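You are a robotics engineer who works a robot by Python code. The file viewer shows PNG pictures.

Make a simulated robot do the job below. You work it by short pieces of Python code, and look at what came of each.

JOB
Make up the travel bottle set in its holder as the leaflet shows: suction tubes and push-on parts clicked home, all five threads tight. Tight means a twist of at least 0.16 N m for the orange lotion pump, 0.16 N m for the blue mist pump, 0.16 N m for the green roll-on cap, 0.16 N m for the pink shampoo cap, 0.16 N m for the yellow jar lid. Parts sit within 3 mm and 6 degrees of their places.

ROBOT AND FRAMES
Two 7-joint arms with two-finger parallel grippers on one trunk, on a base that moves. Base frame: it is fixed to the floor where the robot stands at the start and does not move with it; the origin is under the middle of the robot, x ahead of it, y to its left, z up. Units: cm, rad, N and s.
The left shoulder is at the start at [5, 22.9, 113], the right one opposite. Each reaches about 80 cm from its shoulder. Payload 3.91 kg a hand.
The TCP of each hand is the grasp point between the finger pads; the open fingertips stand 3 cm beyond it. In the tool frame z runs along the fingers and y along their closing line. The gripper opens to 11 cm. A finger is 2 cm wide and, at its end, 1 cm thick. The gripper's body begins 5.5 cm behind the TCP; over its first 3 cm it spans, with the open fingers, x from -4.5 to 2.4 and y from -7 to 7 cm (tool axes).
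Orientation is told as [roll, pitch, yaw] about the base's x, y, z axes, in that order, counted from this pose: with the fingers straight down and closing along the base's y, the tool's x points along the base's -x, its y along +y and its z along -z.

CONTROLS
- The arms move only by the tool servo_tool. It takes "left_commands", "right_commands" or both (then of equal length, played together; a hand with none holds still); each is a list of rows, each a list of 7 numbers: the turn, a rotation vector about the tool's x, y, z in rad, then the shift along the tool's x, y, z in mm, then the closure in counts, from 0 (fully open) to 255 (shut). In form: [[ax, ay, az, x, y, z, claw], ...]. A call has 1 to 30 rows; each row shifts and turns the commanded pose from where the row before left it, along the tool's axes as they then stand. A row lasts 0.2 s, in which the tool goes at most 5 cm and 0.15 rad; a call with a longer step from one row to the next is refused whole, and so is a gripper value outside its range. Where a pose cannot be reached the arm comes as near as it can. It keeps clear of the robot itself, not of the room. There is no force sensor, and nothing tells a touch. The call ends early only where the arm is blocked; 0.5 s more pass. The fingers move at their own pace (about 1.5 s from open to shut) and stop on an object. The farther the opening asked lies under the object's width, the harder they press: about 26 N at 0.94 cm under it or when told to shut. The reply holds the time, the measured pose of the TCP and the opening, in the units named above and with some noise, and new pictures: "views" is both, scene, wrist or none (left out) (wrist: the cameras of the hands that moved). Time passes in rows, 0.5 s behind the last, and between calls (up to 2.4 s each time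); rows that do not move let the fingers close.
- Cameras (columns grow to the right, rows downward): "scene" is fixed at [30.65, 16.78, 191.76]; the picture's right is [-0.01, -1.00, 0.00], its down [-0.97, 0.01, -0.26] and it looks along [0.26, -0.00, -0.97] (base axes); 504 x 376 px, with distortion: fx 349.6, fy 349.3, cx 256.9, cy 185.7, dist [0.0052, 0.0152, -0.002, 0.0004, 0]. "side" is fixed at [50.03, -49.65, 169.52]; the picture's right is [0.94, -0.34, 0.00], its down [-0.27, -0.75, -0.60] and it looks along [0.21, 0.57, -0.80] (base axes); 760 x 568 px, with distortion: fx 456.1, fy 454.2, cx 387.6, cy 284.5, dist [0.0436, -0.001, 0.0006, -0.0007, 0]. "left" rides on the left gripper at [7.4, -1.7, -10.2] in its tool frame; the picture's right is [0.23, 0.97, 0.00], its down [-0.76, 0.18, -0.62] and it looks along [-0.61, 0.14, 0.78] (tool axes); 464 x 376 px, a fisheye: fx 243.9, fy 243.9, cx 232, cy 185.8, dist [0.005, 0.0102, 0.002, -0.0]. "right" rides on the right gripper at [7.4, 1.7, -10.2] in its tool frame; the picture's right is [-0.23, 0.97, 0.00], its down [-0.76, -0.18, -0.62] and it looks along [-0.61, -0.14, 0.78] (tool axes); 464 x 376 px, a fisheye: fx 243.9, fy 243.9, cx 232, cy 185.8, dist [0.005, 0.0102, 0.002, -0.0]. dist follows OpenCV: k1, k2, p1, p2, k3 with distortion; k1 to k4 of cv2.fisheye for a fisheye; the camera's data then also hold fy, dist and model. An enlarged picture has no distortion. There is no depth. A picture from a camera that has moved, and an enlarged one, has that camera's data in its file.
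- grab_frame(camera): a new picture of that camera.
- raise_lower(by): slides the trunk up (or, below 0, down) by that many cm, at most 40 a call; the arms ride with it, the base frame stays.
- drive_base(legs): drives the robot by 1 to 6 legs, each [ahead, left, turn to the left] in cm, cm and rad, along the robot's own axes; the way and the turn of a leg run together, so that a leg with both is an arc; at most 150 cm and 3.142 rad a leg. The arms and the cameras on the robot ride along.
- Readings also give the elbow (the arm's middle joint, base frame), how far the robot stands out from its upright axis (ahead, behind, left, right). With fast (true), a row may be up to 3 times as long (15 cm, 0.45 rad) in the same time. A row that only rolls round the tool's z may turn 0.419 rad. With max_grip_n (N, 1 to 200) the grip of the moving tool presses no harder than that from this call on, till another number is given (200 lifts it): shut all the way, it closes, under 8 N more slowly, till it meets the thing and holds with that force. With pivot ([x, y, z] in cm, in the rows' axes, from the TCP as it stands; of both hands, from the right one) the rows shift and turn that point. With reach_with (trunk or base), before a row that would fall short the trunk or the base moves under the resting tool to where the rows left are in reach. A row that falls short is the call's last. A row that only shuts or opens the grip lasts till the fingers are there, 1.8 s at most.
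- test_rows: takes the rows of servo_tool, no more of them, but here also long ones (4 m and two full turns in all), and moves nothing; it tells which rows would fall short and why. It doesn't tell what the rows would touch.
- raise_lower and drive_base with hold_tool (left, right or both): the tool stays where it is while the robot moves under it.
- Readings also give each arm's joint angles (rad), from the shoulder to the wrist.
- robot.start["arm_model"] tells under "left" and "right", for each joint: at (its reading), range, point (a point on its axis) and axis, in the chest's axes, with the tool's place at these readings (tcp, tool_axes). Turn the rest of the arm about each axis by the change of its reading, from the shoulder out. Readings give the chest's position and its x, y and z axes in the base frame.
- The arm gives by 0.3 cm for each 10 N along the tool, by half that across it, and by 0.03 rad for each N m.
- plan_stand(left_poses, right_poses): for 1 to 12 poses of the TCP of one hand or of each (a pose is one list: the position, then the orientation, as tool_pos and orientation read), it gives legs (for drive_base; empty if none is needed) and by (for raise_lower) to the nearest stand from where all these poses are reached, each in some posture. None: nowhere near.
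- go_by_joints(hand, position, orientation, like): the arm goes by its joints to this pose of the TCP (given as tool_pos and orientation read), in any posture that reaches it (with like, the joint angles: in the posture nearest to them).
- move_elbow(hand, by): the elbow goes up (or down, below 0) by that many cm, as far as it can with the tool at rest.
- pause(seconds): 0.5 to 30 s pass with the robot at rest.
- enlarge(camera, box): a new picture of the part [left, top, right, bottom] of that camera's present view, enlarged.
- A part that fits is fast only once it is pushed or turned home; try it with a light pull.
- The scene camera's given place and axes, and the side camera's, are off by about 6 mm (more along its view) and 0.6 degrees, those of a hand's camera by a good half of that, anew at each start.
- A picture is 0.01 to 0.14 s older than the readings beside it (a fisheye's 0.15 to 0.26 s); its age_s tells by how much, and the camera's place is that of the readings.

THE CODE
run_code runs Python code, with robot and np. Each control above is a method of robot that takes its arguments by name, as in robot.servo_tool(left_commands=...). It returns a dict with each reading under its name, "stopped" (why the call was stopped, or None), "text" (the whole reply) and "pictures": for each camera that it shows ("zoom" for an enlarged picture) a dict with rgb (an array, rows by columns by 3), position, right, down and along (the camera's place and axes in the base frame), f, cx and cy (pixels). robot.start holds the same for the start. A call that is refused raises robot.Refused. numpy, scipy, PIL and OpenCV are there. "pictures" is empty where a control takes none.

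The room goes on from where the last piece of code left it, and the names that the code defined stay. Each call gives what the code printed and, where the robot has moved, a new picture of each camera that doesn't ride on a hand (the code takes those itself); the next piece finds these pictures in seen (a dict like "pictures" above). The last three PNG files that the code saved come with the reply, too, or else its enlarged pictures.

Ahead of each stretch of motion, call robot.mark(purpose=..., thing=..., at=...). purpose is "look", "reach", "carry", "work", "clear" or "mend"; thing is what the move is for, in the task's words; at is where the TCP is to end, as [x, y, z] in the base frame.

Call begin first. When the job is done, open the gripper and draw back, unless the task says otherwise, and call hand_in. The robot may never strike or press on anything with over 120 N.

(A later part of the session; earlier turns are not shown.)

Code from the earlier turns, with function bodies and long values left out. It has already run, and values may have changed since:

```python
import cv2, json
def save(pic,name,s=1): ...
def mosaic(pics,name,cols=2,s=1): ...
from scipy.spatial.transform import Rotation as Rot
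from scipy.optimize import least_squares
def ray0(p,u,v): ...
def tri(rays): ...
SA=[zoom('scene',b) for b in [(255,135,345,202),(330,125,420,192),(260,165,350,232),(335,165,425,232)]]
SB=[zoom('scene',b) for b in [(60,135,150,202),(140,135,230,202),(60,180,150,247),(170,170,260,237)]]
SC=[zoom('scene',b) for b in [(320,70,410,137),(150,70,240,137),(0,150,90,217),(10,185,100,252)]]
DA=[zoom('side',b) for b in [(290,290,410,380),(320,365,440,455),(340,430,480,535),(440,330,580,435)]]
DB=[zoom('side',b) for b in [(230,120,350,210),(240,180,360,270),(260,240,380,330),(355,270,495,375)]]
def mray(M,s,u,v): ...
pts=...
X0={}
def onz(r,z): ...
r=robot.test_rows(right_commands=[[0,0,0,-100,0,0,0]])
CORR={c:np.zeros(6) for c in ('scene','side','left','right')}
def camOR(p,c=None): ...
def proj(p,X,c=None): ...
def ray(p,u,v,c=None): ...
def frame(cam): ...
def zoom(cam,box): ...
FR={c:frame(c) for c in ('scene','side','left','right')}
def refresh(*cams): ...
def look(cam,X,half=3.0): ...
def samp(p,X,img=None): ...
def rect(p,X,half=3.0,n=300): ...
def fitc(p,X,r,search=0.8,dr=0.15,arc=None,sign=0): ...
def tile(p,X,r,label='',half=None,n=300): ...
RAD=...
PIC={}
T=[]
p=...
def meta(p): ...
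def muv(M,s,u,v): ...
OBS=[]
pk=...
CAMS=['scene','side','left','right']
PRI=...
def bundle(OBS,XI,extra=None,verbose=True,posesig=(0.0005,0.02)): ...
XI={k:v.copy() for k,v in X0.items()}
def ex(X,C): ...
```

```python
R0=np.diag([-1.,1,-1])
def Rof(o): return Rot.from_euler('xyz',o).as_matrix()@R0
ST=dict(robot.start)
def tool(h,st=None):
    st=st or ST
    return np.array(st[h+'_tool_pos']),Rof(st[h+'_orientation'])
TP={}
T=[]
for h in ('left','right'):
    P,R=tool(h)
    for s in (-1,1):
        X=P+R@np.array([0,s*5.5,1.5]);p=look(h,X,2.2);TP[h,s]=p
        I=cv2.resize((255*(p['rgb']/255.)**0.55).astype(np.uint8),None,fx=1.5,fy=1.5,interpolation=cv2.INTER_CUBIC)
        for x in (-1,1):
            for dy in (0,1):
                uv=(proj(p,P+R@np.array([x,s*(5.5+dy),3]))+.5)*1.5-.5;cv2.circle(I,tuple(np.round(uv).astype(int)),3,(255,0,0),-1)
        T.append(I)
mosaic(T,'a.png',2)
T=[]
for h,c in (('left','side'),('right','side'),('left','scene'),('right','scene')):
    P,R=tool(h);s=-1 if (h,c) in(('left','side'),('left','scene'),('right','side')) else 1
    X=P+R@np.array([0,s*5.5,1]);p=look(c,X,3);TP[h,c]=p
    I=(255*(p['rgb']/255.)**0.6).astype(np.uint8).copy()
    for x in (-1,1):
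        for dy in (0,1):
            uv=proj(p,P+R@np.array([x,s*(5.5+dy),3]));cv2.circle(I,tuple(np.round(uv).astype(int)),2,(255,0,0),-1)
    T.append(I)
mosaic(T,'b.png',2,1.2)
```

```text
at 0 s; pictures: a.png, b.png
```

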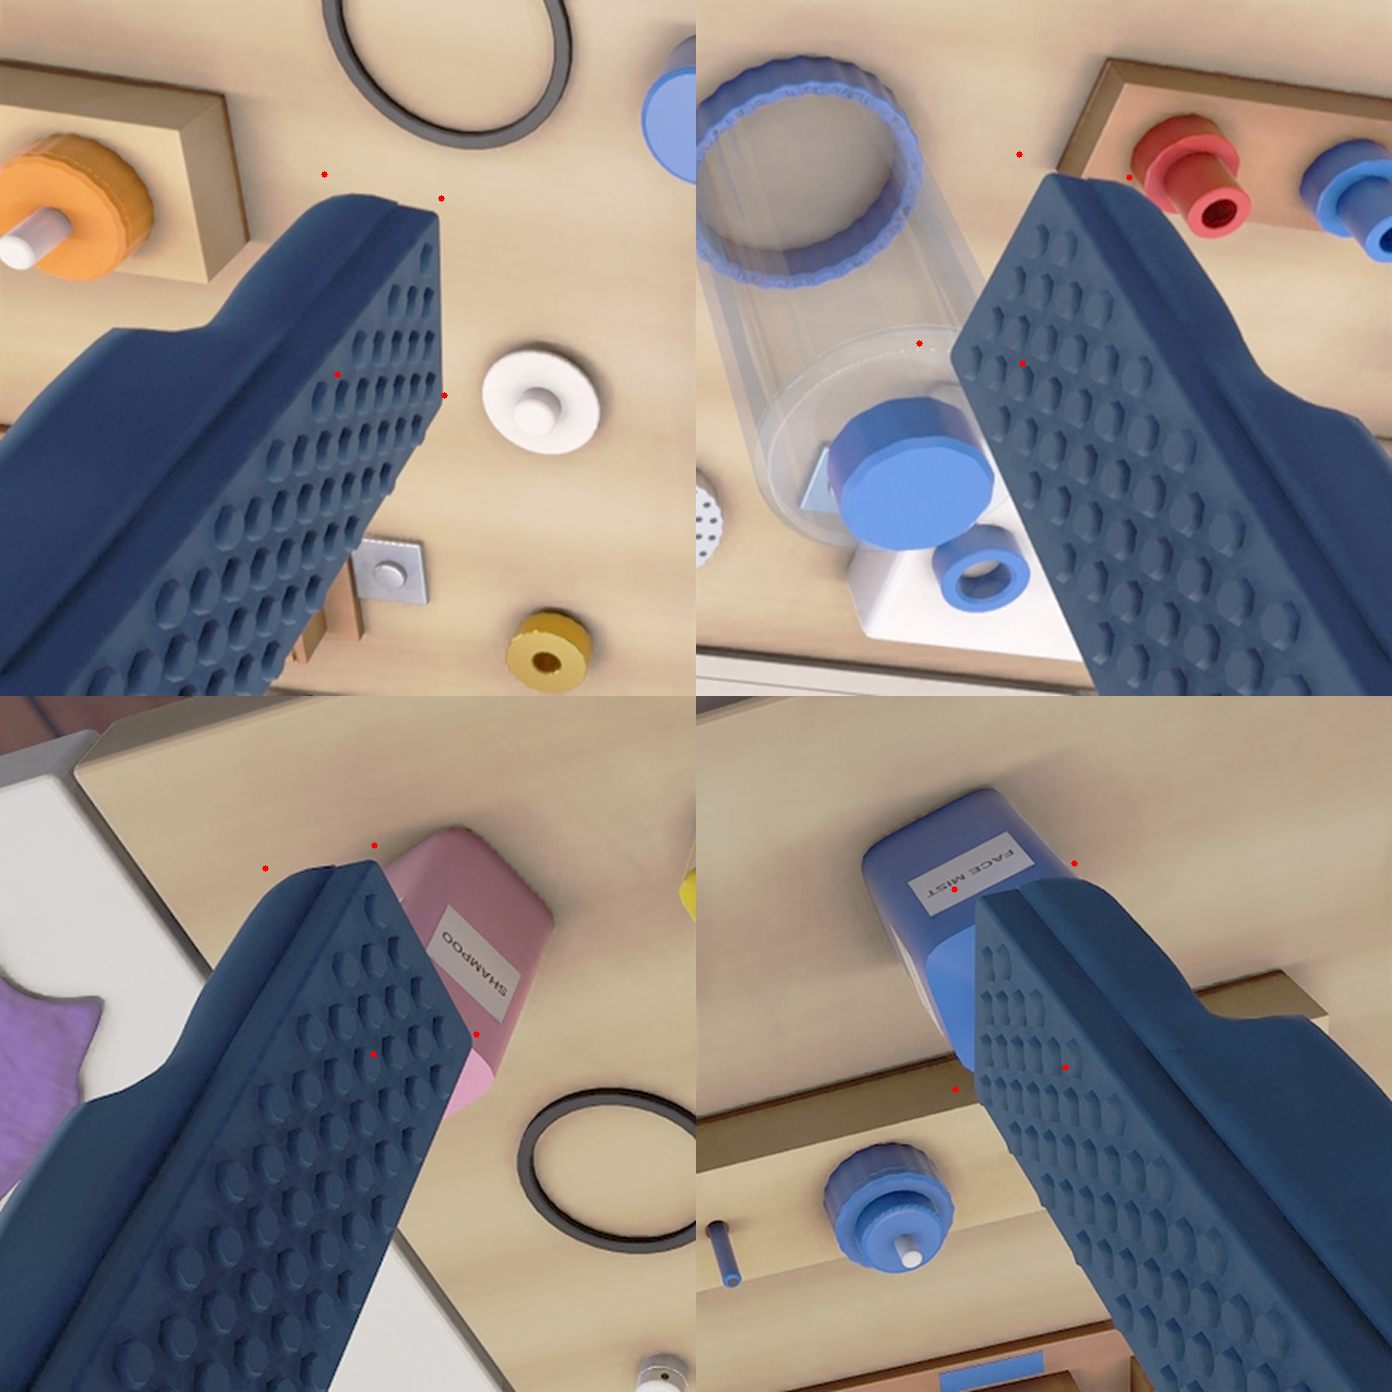

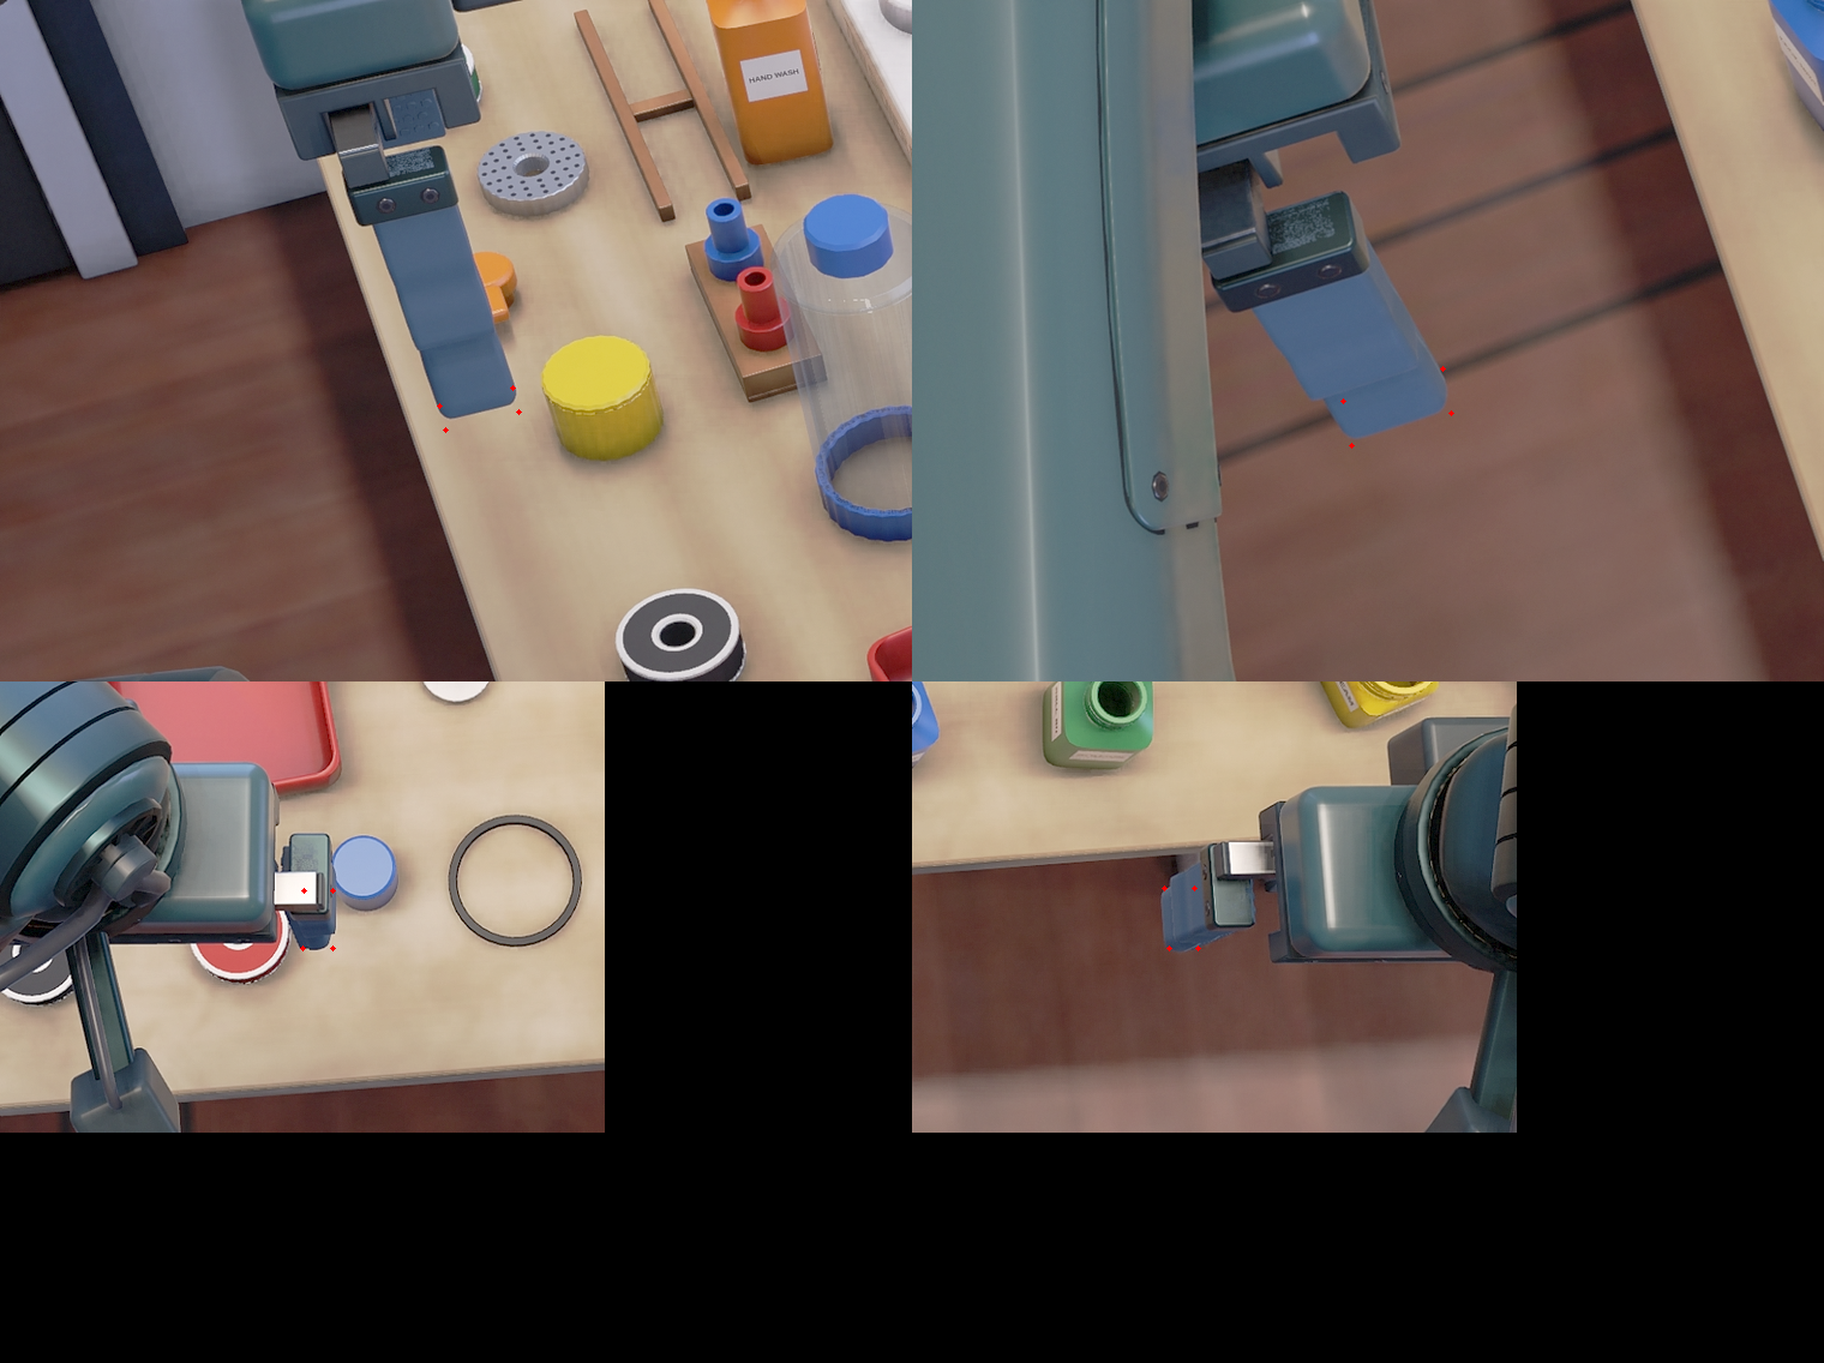

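```python
MOUNT={}
for h in ('left','right'):
    P,R=tool(h);o,Rc=camOR(FR[h],np.zeros(6));print(h,R.T@(o-P),'\n',(R.T@Rc).T)
    am=robot.start['arm_model'][h];Ra=np.array(am['tool_axes']).T;Pa=np.array(am['tcp'])+ST['chest position'];print(Ra.T@(o-Pa),'\n',(Ra.T@Rc).T.round(4))
    MOUNT[h]=(np.array([7.4,-1.7 if h=='left' else 1.7,-10.2]),R.T@Rc)
TIP=[]  # (hand, pic, uv, sx, sy, half opening)
def addtip(h,p,u,v,sx,sy,g,s=1.5): TIP.append((h,meta(p),np.array([(u+.5)/s-.5,(v+.5)/s-.5]),sx,sy,g))
for h,sy,a,b in [('left',-1,(438,211),(442,403)),('left',1,(357,174),(254,357)),('right',-1,(376,165),(472,347)),('right',1,(279,201),(278,389))]:
    addtip(h,TP[h,sy],*a,1,sy,5.5);addtip(h,TP[h,sy],*b,-1,sy,5.5)
def tipres(C,w=1.0,zt=3.0):
    out=[]
    for h,p,uv,sx,sy,g in TIP:
        t,Rm=MOUNT[h];c=C[h];Y=Rot.from_rotvec(c[:3]).inv().apply(Rm.T@(np.array([sx*w,sy*g,zt])-t)-c[3:])
        d=np.array([(uv[0]-p['cx'])/p['f'],(uv[1]-p['cy'])/p['f'],1]);d/=np.linalg.norm(d);out+=list(np.cross(d,Y))
    return np.array(out)
def ex(X,C):
    o=[(X[a][2]-X[b][2])/0.02 for a,b in [('ring1','ring2'),('lbolt','rbolt'),('redf','blackf'),('redf','yfil'),('redf','pinkf'),('redf','greenf'),('redf','bluef'),('redf','purf'),('gdisc','gdisc2'),('rod1','rod2')] if a in X and b in X]
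    return o+list(tipres(C)/0.04)
bundle(OBS,XI,ex,1);print(np.linalg.norm(tipres(CORR).reshape(-1,3),axis=1))
zf=XI['redf'][2]
def on(M,s,u,v,z):
    p,uv=muv(M,s,u,v);return onz(ray(p,*uv),z)
XI['pinkf']=on(SA,1.8,1447,73,zf);XI['greenf']=on(SB,1.8,177,1168,zf);XI['bluef']=on(SC,1.8,1350,1133,zf);XI['purf']=on(SC,1.8,1115,1153,zf)
feat={'redf':(1.93,'scene'),'blackf':(1.93,'scene'),'yfil':(1.93,''),'pinkf':(1.93,''),'greenf':(1.93,''),'bluef':(1.93,''),'purf':(1.93,''),'bbot':(.95,''),'gbot':(.95,''),'pbot':(.95,''),'obot':(.95,''),'ybot':(1.45,''),'ghous':(1.0,''),'bcap':(1.3,''),'ring1':(3.05,''),'ring2':(3.05,'')}
T=[];FIT={}
for k,(r,skip) in feat.items():
    for c in CAMS:
        if c==skip: continue
        p=look(c,XI[k],r+1)
        if p is None: continue
        X,rr,inl,rms=fitc(p,XI[k],r,0.35,0.08);FIT[k,c]=(meta(p),X,rr,inl)
        T.append(tile(p,X,rr,'%s %s %.2f %.2f'%(k,c[:2],rr,inl),None,200))
mosaic(T,'a.png',9)
```

```text
left [  7.37   -1.61  -10.244] 
 [[ 0.227  0.974 -0.   ]
 [-0.761  0.177 -0.624]
 [-0.608  0.142  0.781]]
[  7.411  -1.717 -10.17 ] 
 [[ 0.226  0.974 -0.001]
 [-0.761  0.176 -0.624]
 [-0.607  0.142  0.781]]
right [  7.39    1.82  -10.123] 
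 [[-0.228  0.974 -0.001]
 [-0.761 -0.179 -0.624]
 [-0.608 -0.141  0.782]]
[  7.393   1.822 -10.107] 
 [[-0.228  0.974 -0.001]
 [-0.761 -0.179 -0.623]
 [-0.607 -0.142  0.782]]
scene [-0.002  0.007 -0.003  0.057  0.602 -0.068] [0.004 0.003 0.003 0.4   0.42  0.339] med res 0.015
side [ 0.    -0.006  0.    -0.14   0.083  0.182] [0.004 0.003 0.003 0.332 0.358 0.364] med res 0.016
left [-0.002 -0.003  0.005 -0.073 -0.077  0.724] [0.004 0.004 0.002 0.074 0.067 0.054] med res 0.019
right [-0.002 -0.001 -0.001  0.075 -0.061  0.272] [0.004 0.003 0.002 0.055 0.062 0.055] med res 0.03
[0.039 0.044 0.046 0.04  0.057 0.041 0.052 0.081]
at 0 s; pictures: a.png
```

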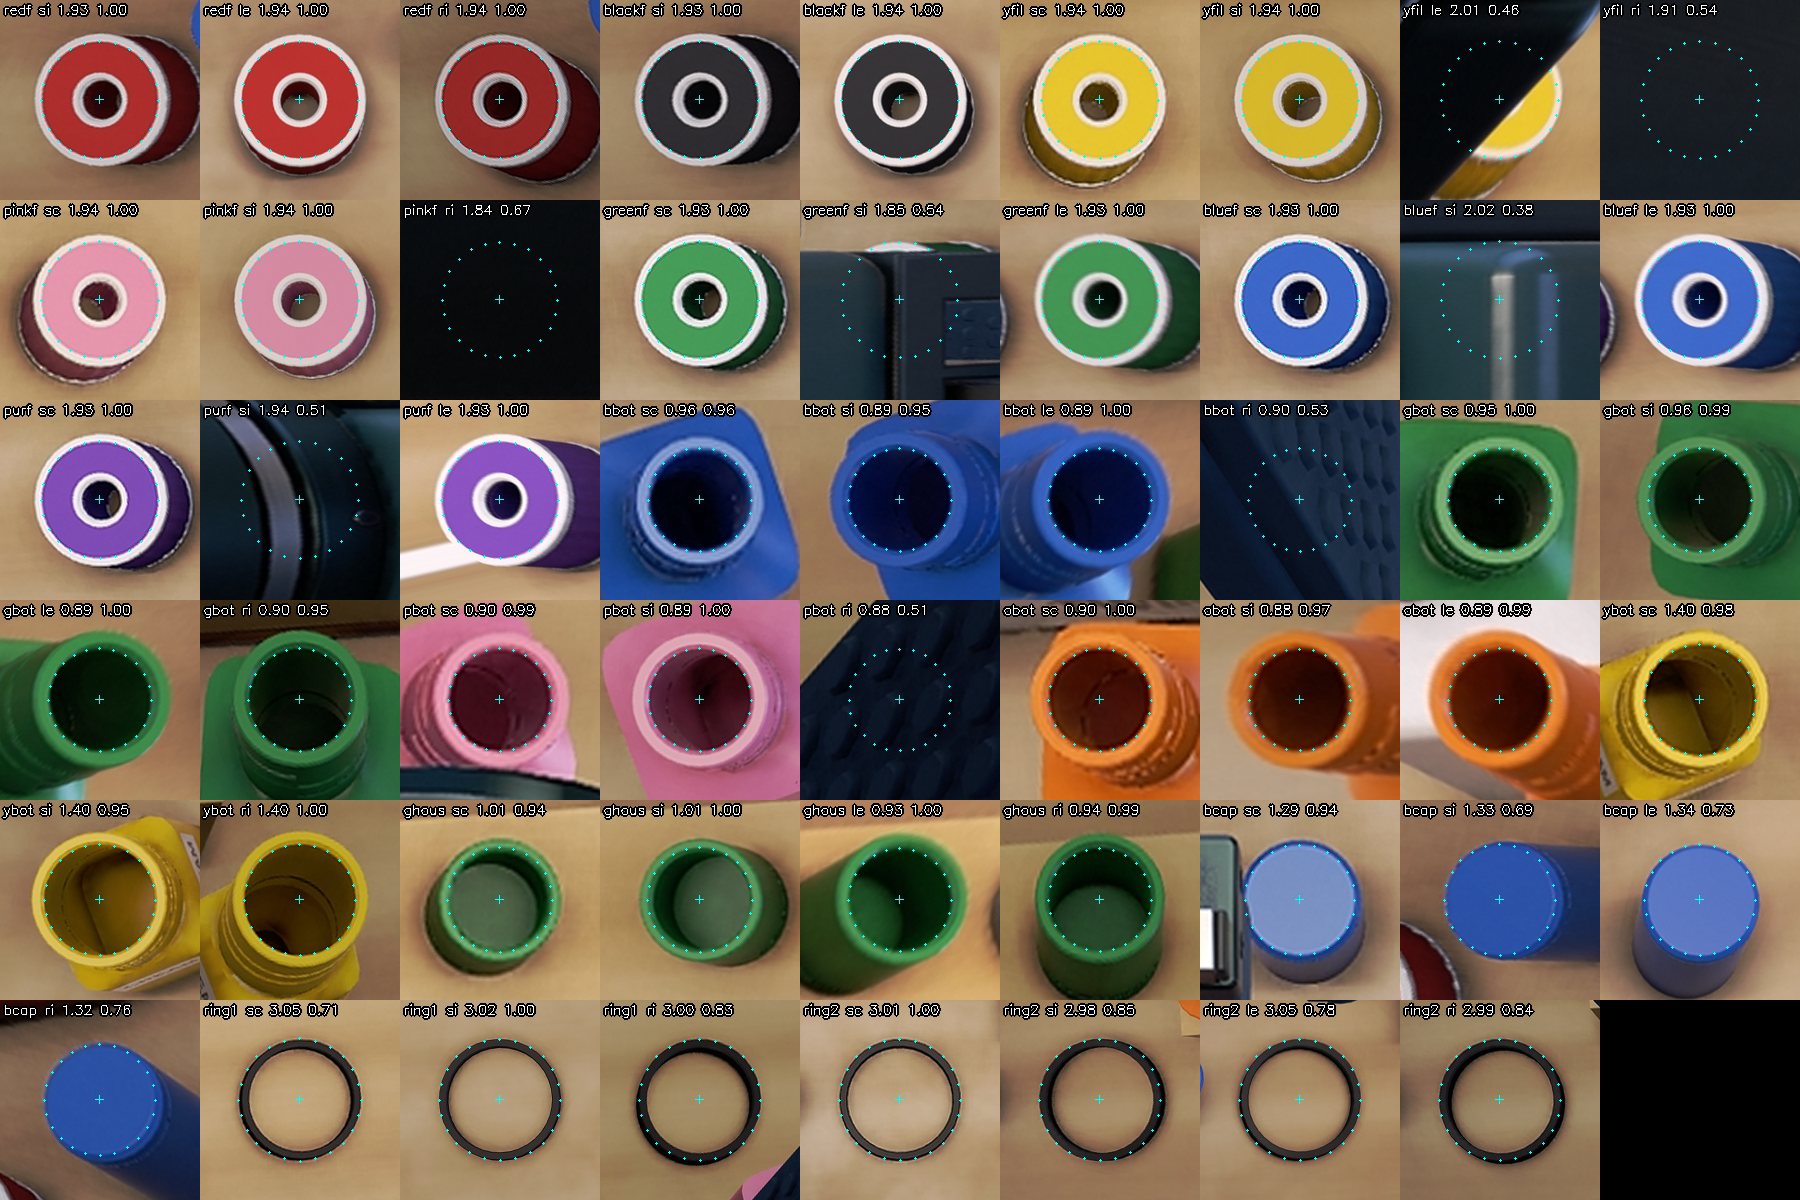

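```python
good={kc:v for kc,v in FIT.items() if v[3]>0.93 and kc[0] not in('bcap','ring1','ring2')}
gn={k for k,c in good}
OBS=[o for o in OBS if o[0] not in gn]
for (k,c),(p,X,rr,inl) in good.items(): OBS.append((k,p,proj(p,X),0.015))
XI['fing']=np.array([0.95,0.0,3.0])
def tipres(C,F):
    out=[]
    for h,p,uv,sx,sy,g in TIP:
        t,Rm=MOUNT[h];c=C[h];Y=Rot.from_rotvec(c[:3]).inv().apply(Rm.T@(np.array([sx*F[0],sy*(g+F[1]),F[2]])-t)-c[3:])
        d=np.array([(uv[0]-p['cx'])/p['f'],(uv[1]-p['cy'])/p['f'],1]);d/=np.linalg.norm(d);out+=list(np.cross(d,Y))
    return np.array(out)
# the finger sizes ride along as a point with two weightless sightings
OBS+= [('fing',OBS[0][1],OBS[0][2],1e6),('fing',OBS[1][1],OBS[1][2],1e6)]
def ex(X,C):
    o=[(X[a][2]-X[b][2])/0.01 for a,b in [('ring1','ring2'),('lbolt','rbolt'),('redf','blackf'),('redf','yfil'),('redf','pinkf'),('redf','greenf'),('redf','bluef'),('redf','purf'),('gdisc','gdisc2'),('rod1','rod2')] if a in X and b in X]
    return o+list(tipres(C,X['fing'])/0.02)+list((X['fing']-[1,0,3])/[0.1,0.08,0.05])
bundle(OBS,XI,ex,2);print(np.linalg.norm(tipres(CORR,XI['fing']).reshape(-1,3),axis=1))
def grid(p,X,half=3.5,n=560,yaw=0.,label='',step=1.0):
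    g=np.linspace(half,-half,n);a,b=np.meshgrid(g,g,indexing='ij');c,s=np.cos(yaw),np.sin(yaw)
    I=samp(p,np.stack([X[0]+c*a-s*b,X[1]+s*a+c*b,np.full_like(a,X[2])],-1)).copy()
    for i in np.arange(-int(half/step),int(half/step)+1)*step:
        for j in np.arange(-int(half/step),int(half/step)+1)*step:
            cv2.circle(I,(int(round((half-j)/2/half*(n-1))),int(round((half-i)/2/half*(n-1)))),2 if i==j==0 else 1,(0,255,255),-1)
    cv2.putText(I,label,(3,14),0,0.5,(0,0,0),3);cv2.putText(I,label,(3,14),0,0.5,(255,255,255),1);return I
hc=(XI['lbolt']+XI['rbolt'])/2;d=XI['lbolt']-XI['rbolt'];HY=np.arctan2(-d[0],d[1]);print(hc,HY)
ey=np.array([-np.sin(HY),np.cos(HY),0]);exx=np.array([np.cos(HY),np.sin(HY),0])
T=[]
for c in ('scene','side','right'):
    for i in (0,1,2,4):
        X=hc+ey*(2-i)*6.2;X[2]=82.3;p=look(c,X,4.2);T.append(grid(p,X,3.5,421,HY,c+str(i)))
mosaic(T,'a.png',4)
```

```text
scene [-0.003  0.006 -0.004  0.269  0.488  0.031] [0.003 0.002 0.001 0.185 0.251 0.169] med res 0.01
side [ 0.003 -0.007 -0.    -0.271  0.288  0.416] [0.002 0.001 0.001 0.171 0.196 0.18 ] med res 0.01
left [-0.    -0.003  0.007 -0.077 -0.033  0.631] [0.003 0.001 0.001 0.021 0.059 0.173] med res 0.006
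right [-0.002 -0.    -0.     0.055 -0.034  0.168] [0.002 0.001 0.001 0.027 0.055 0.177] med res 0.015
ball [ 59.614 -17.695  83.392] [0.16 0.08 0.27] sc:0.03 si:0.03
bbot [51.181  1.158 88.05 ] [0.12 0.03 0.2 ] sc:0.01 si:0.01 le:0.01
bcap [52.969 22.072 82.869] [0.14 0.07 0.23] sc:0.02 si:0.03 le:0.02 ri:0.02
bell [59.008 42.711 92.76 ] [0.14 0.14 0.25] sc:0.03 si:0.03
blackf [49.556 36.572 81.546] [0.12 0.06 0.21] si:0.00 le:0.00
bluef [45.376 79.135 81.546] [0.13 0.17 0.21] sc:0.00 le:0.00
bpump [58.529 -1.428 86.013] [0.15 0.08 0.25] sc:0.00 si:0.00
btube [58.848 -5.885 85.091] [0.16 0.08 0.26] sc:0.01 si:0.01
button [ 70.9   -31.172  81.067] [0.2  0.11 0.28] sc:0.04 si:0.04
disc [62.688 18.143 81.33 ] [0.16 0.09 0.26] sc:0.03 si:0.03
fing [0.953 0.044 2.99 ] [0.01 0.07 0.05] sc:76.29 si:81.80
gbot [51.672 -8.516 86.886] [0.13 0.04 0.2 ] sc:0.02 si:0.01 le:0.01 ri:0.01
gdisc [49.131 64.988 80.87 ] [0.14 0.17 0.24] sc:0.03 si:0.03
gdisc2 [70.952 42.844 80.87 ] [0.17 0.12 0.24] sc:0.02 si:0.03 le:0.03 ri:0.02
ghous [59.079 -9.887 83.89 ] [0.15 0.05 0.2 ] sc:0.00 si:0.01 le:0.00 ri:0.01
greenf [45.848 71.967 81.544] [0.13 0.15 0.21] sc:0.01 le:0.01
insert [ 59.37  -13.869  83.945] [0.16 0.08 0.26] sc:0.00 si:0.00
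lbolt [70.047 13.499 80.399] [0.17 0.09 0.24] sc:0.02 si:0.02
obot [59.387 64.53  88.88 ] [0.14 0.13 0.2 ] sc:0.01 si:0.00 le:0.00
opump [57.918  7.552 86.19 ] [0.15 0.08 0.25] sc:0.00 si:0.00
otube [58.233  3.052 85.946] [0.15 0.08 0.25] sc:0.00 si:0.00
pbot [ 53.634 -30.136  88.391] [0.14 0.08 0.2 ] sc:0.00 si:0.00
pcap [ 94.541 -14.805  82.791] [0.24 0.09 0.27] sc:0.01 si:0.01
pinkf [ 77.875 -27.713  81.546] [0.19 0.08 0.21] sc:0.00 si:0.00
purf [44.895 86.309 81.545] [0.13 0.19 0.21] sc:0.00 le:0.00
rbolt [ 72.405 -21.691  80.399] [0.19 0.09 0.24] sc:0.02 si:0.02
redf [50.476 27.648 81.545] [0.12 0.04 0.2 ] si:0.01 le:0.01 ri:0.01
ring1 [ 62.893 -29.358  80.065] [0.17 0.1  0.23] sc:0.01 si:0.01 ri:0.02
ring2 [52.871 15.53  80.065] [0.14 0.07 0.23] sc:0.04 si:0.01 le:0.07 ri:0.03
rod1 [67.182 67.426 93.518] [0.16 0.18 0.23] sc:0.03 si:0.03
rod2 [67.832 58.006 93.518] [0.16 0.16 0.23] sc:0.03 si:0.03
wfil [ 85.29  -23.969  81.528] [0.23 0.1  0.27] sc:0.00 si:0.00
ybot [ 53.707 -21.22   85.016] [0.14 0.06 0.2 ] sc:0.01 si:0.01 ri:0.01
yfil [ 84.986 -14.677  81.544] [0.2  0.07 0.21] sc:0.00 si:0.00
ylid [49.371 49.906 82.522] [0.15 0.27 0.36] le:0.02 si:0.02
[0.015 0.004 0.018 0.022 0.012 0.021 0.005 0.032]
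[71.226 -4.096 80.399] 0.06692548387829249
at 0 s; pictures: a.png
```

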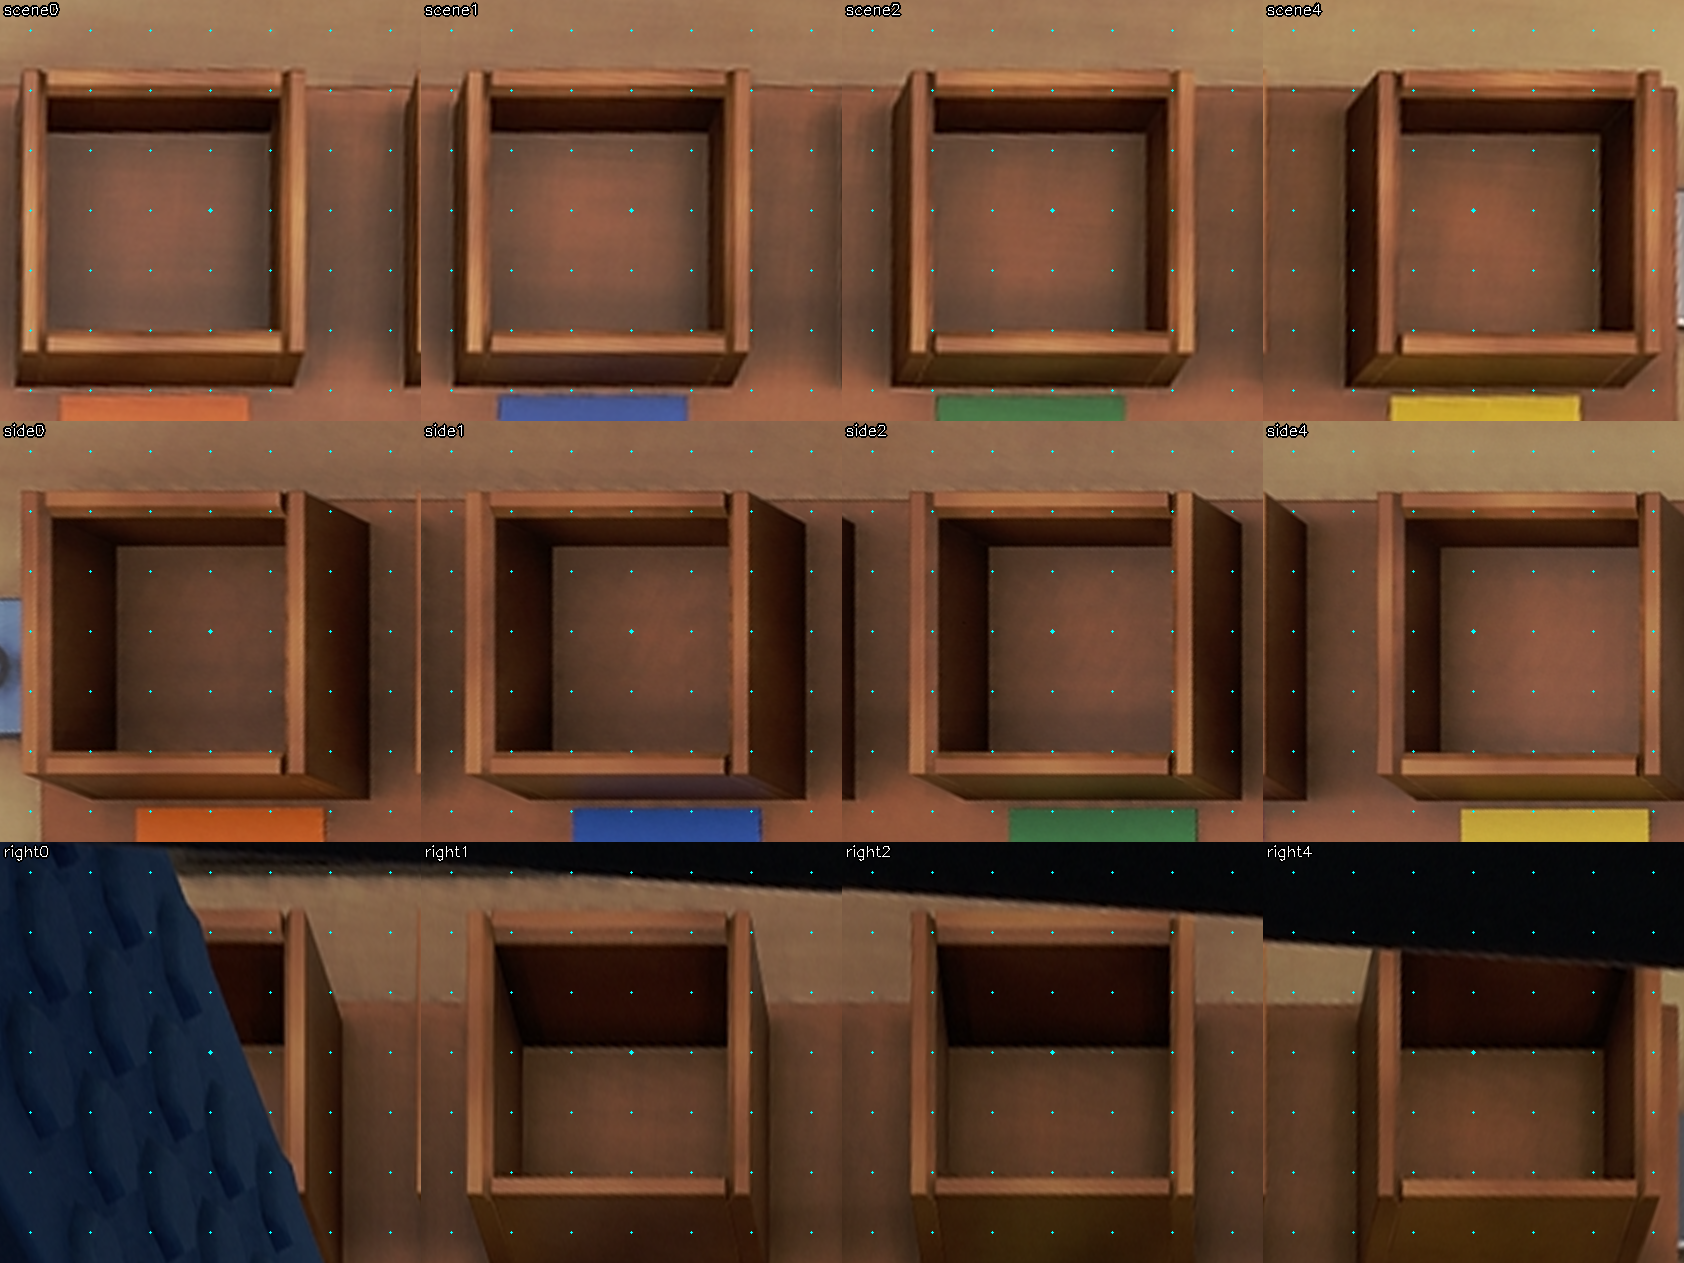

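```python
T=[]
for c in ('scene','side'):
    for k in ('obot','bbot','gbot','pbot','ybot'):
        X=XI[k].copy();X[2]-=1.9;p=look(c,X-[0,0,2],5);PIC[k,c]=p;T.append(grid(p,X,3.0,361,0,k+c))
for k,c in (('obot','left'),('bbot','left'),('gbot','right'),('gbot','left'),('ybot','right')):
    X=XI[k].copy();X[2]-=1.9;p=look(c,X-[0,0,2],5);PIC[k,c]=p;T.append(grid(p,X,3.0,361,0,k+c))
mosaic(T,'a.png',5)
def elev(p,X,half=3,z0=79.5,z1=90,ppc=60,label=''):
    "picture on the upright plane through X that faces the camera"
    o,_=camOR(p);d=(X-o)*[1,1,0];d/=np.linalg.norm(d);e=np.array([d[1],-d[0],0])
    a=np.arange(-half,half+1e-6,1/ppc);z=np.arange(z1,z0-1e-6,-1/ppc);zz,aa=np.meshgrid(z,a,indexing='ij')
    I=samp(p,np.stack([X[0]+e[0]*aa,X[1]+e[1]*aa,zz],-1)).copy()
    for zi in range(int(np.ceil(z0)),int(z1)+1):
        for j in range(-int(half),int(half)+1): cv2.circle(I,(int(round((j+half)*ppc)),int(round((z1-zi)*ppc))),1,(0,255,255),-1)
        cv2.putText(I,str(zi),(2,int((z1-zi)*ppc)+4),0,0.4,(255,255,255),1)
    cv2.putText(I,label,(30,14),0,0.5,(0,0,0),3);cv2.putText(I,label,(30,14),0,0.5,(255,255,255),1);return I
mosaic([elev(PIC[k,c],XI[k],3,76,91,50,k+c) for k,c in (('obot','side'),('obot','left'),('bbot','left'),('gbot','left'),('pbot','side'),('ybot','right'))],'b.png',6)
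```

```text
at 0 s; pictures: a.png, b.png
```

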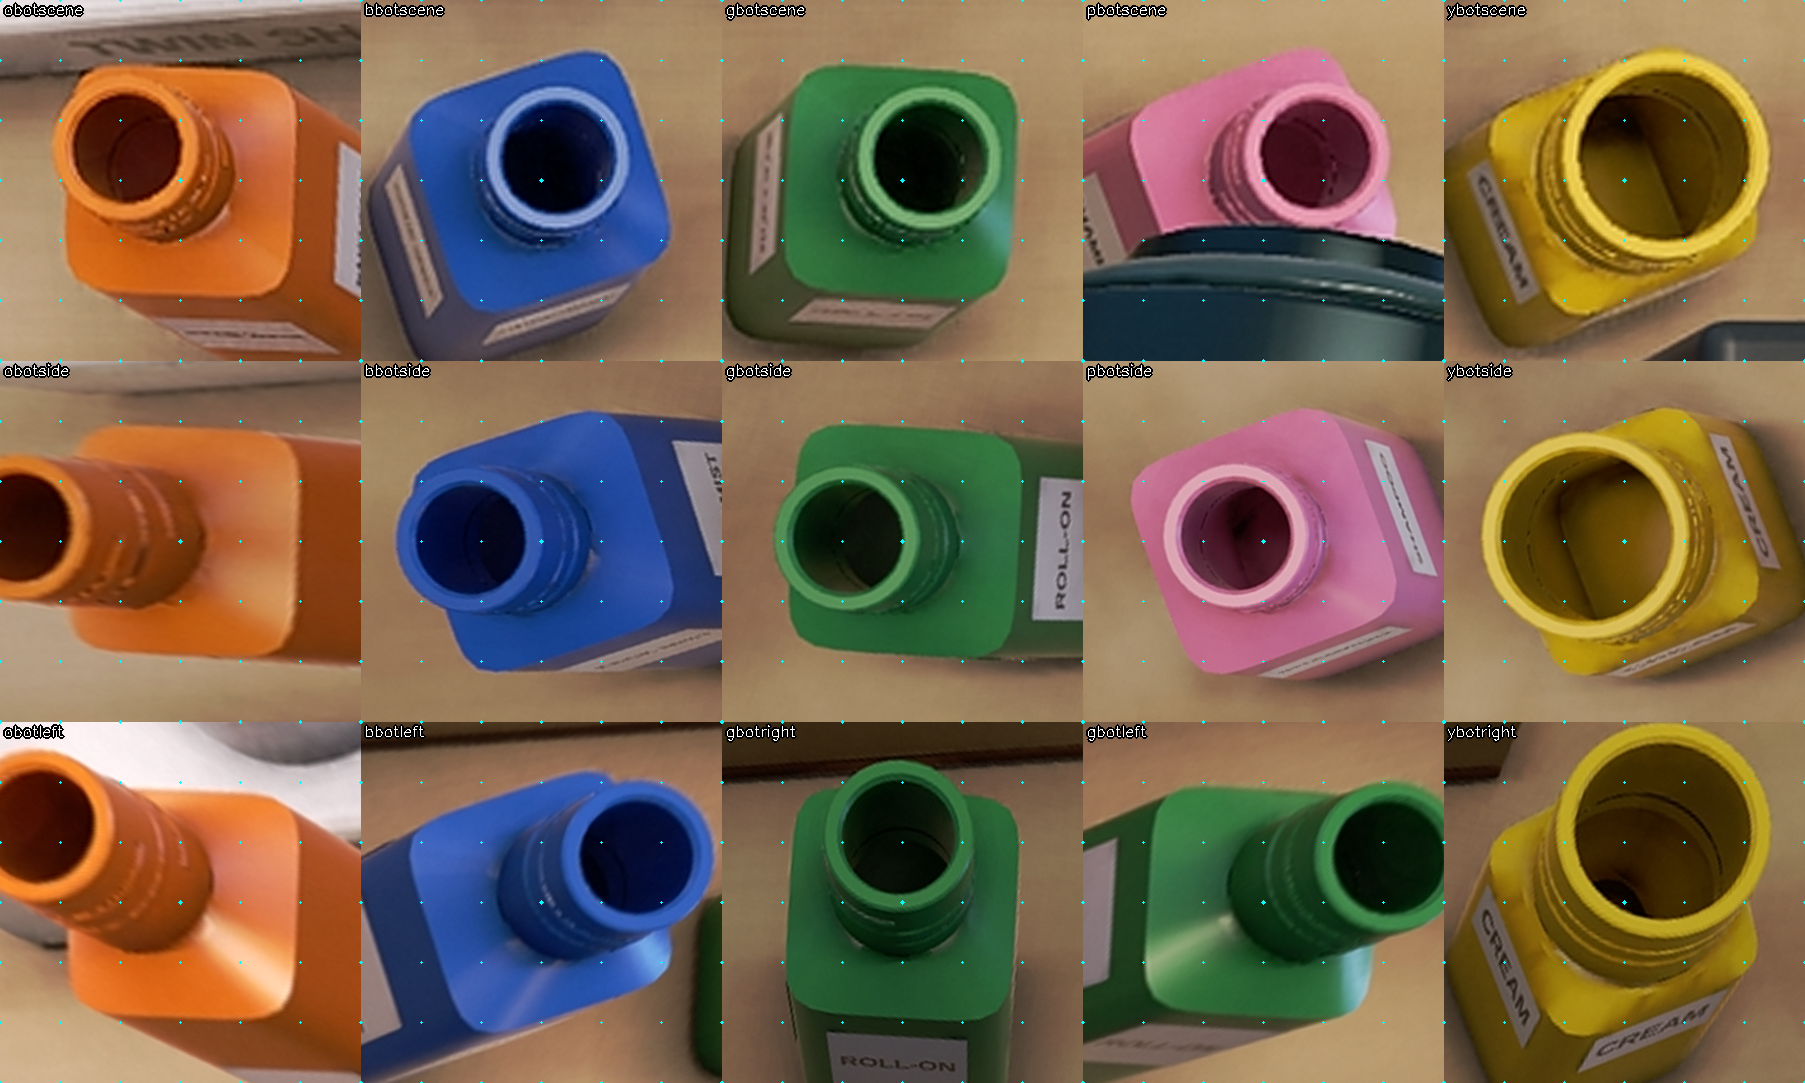

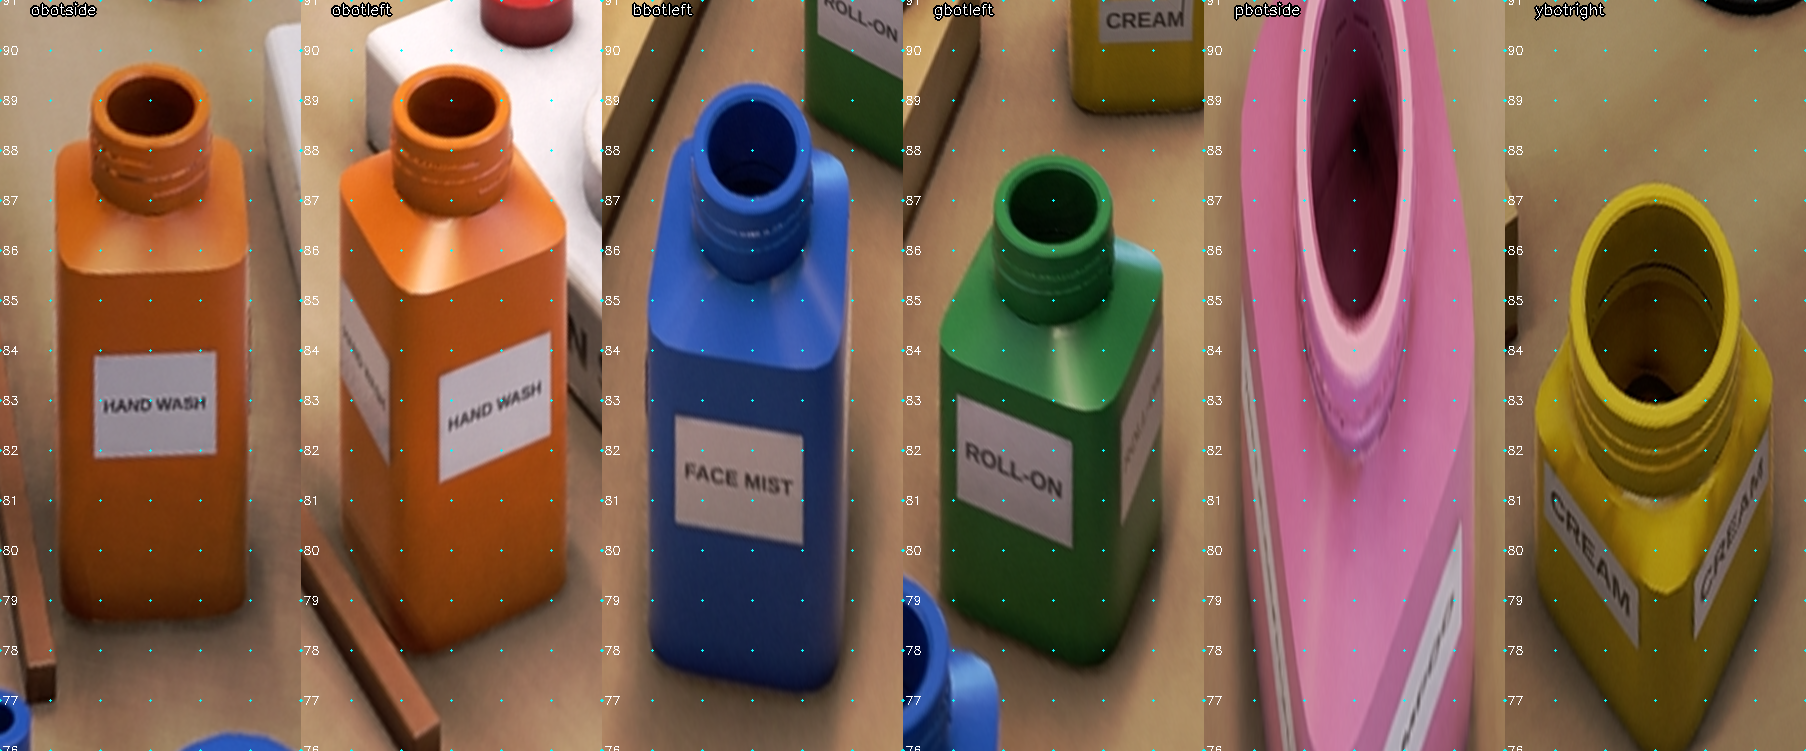

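```python
def gradimg(p):
    if '_g' not in p: p['_g']=cv2.GaussianBlur(p['rgb'].astype(np.float32),(0,0),1.0)
    return p['_g']
def meta(p): return {k:v for k,v in p.items() if k not in('rgb','_g')}
def sqscore(ps,x,y,z,yaw,hw,hl=1.15):
    t=np.linspace(-hl,hl,15);s=0
    A=yaw+np.arange(4)*np.pi/2;n=np.stack([np.cos(A),np.sin(A),0*A],1)[:,None];e=np.stack([-np.sin(A),np.cos(A),0*A],1)[:,None]
    Q=np.array([x,y,z])+n*hw+e*t[None,:,None]
    for p in ps: s+=np.sqrt(np.linalg.norm(samp(p,Q+n*.04,gradimg(p))-samp(p,Q-n*.04,gradimg(p)),axis=-1)).mean()
    return s/len(ps)
from scipy.optimize import minimize
BY={}
for k,y0 in (('obot',-.03),('bbot',.33),('gbot',-.05),('pbot',.38),('ybot',.42)):
    ps=[PIC[k,c] for c in CAMS if (k,c) in PIC and not(k=='pbot' and c not in('scene','side'))];X=XI[k]
    best=max((sqscore(ps,X[0],X[1],X[2]-dz,yw,1.89),dz,yw) for dz in np.arange(1.5,2.15,.05) for yw in np.arange(y0-.1,y0+.1,.01))
    s=minimize(lambda q:-sqscore(ps,*q),[X[0],X[1],X[2]-best[1],best[2],1.89],method='Nelder-Mead',options=dict(initial_simplex=np.array([X[0],X[1],X[2]-best[1],best[2],1.89])+np.vstack([np.zeros(5),np.eye(5)*0.02])))
    BY[k]=s.x;print(k,X,s.x,round(-s.fun,2))
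LA=[zoom('scene',b) for b in [(140,45,224,108),(150,100,234,163),(280,35,364,98),(280,100,364,163)]]
LB=[zoom('side',b) for b in [(360,85,486,179),(330,170,456,264),(450,200,576,294),(410,290,536,384)]]
mosaic(LA,'a.png',2,1.5);mosaic(LB,'b.png',2,1.0)
```

```text
obot [59.387 64.53  88.88 ] [59.386 64.541 86.935 -0.039  1.892] 6.85
bbot [51.181  1.158 88.05 ] [51.175  1.164 86.119  0.315  1.887] 6.81
gbot [51.672 -8.516 86.886] [51.671 -8.521 84.936 -0.062  1.89 ] 6.35
pbot [ 53.634 -30.136  88.391] [ 53.644 -30.135  86.465   0.349   1.892] 5.93
Traceback (most recent call last):
  File "code15", line 16, in <module>
    best=max((sqscore(ps,X[0],X[1],X[2]-dz,yw,1.89),dz,yw) for dz in np.arange(1.5,2.15,.05) for yw in np.arange(y0-.1,y0+.1,.01))
  File "code15", line 16, in <genexpr>
    best=max((sqscore(ps,X[0],X[1],X[2]-dz,yw,1.89),dz,yw) for dz in np.arange(1.5,2.15,.05) for yw in np.arange(y0-.1,y0+.1,.01))
              ~~~~~~~^^^^^^^^^^^^^^^^^^^^^^^^^^^^^^
  File "code15", line 10, in sqscore
    for p in ps: s+=np.sqrt(np.linalg.norm(samp(p,Q+n*.04,gradimg(p))-samp(p,Q-n*.04,gradimg(p)),axis=-1)).mean()
                                                          ~~~~~~~^^^
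  File "code15", line 3, in gradimg
    if '_g' not in p: p['_g']=cv2.GaussianBlur(p['rgb'].astype(np.float32),(0,0),1.0)
       ^^^^^^^^^^^^^
TypeError: argument of type 'NoneType' is not iterable
at 0 s; pictures: none, as the robot has not moved
```

```python
k='ybot';y0=.42
ps=[PIC[k,c] for c in ('scene','side','right')];X=XI[k]
best=max((sqscore(ps,X[0],X[1],X[2]-dz,yw,1.89),dz,yw) for dz in np.arange(1.5,2.15,.05) for yw in np.arange(y0-.1,y0+.1,.01))
s=minimize(lambda q:-sqscore(ps,*q),[X[0],X[1],X[2]-best[1],best[2],1.89],method='Nelder-Mead',options=dict(initial_simplex=np.array([X[0],X[1],X[2]-best[1],best[2],1.89])+np.vstack([np.zeros(5),np.eye(5)*0.02])))
BY[k]=s.x;print(k,X,s.x,round(-s.fun,2))
LA=[zoom('scene',b) for b in [(140,45,224,108),(150,100,234,163),(280,35,364,98),(280,100,364,163)]]
LB=[zoom('side',b) for b in [(360,85,486,179),(330,170,456,264),(450,200,576,294),(410,290,536,384)]]
mosaic(LA,'a.png',2,1.5);mosaic(LB,'b.png',2,1.0)
```

```text
ybot [ 53.707 -21.22   85.016] [ 53.704 -21.218  82.922   0.377   1.901] 5.84
at 0 s; pictures: a.png, b.png
```

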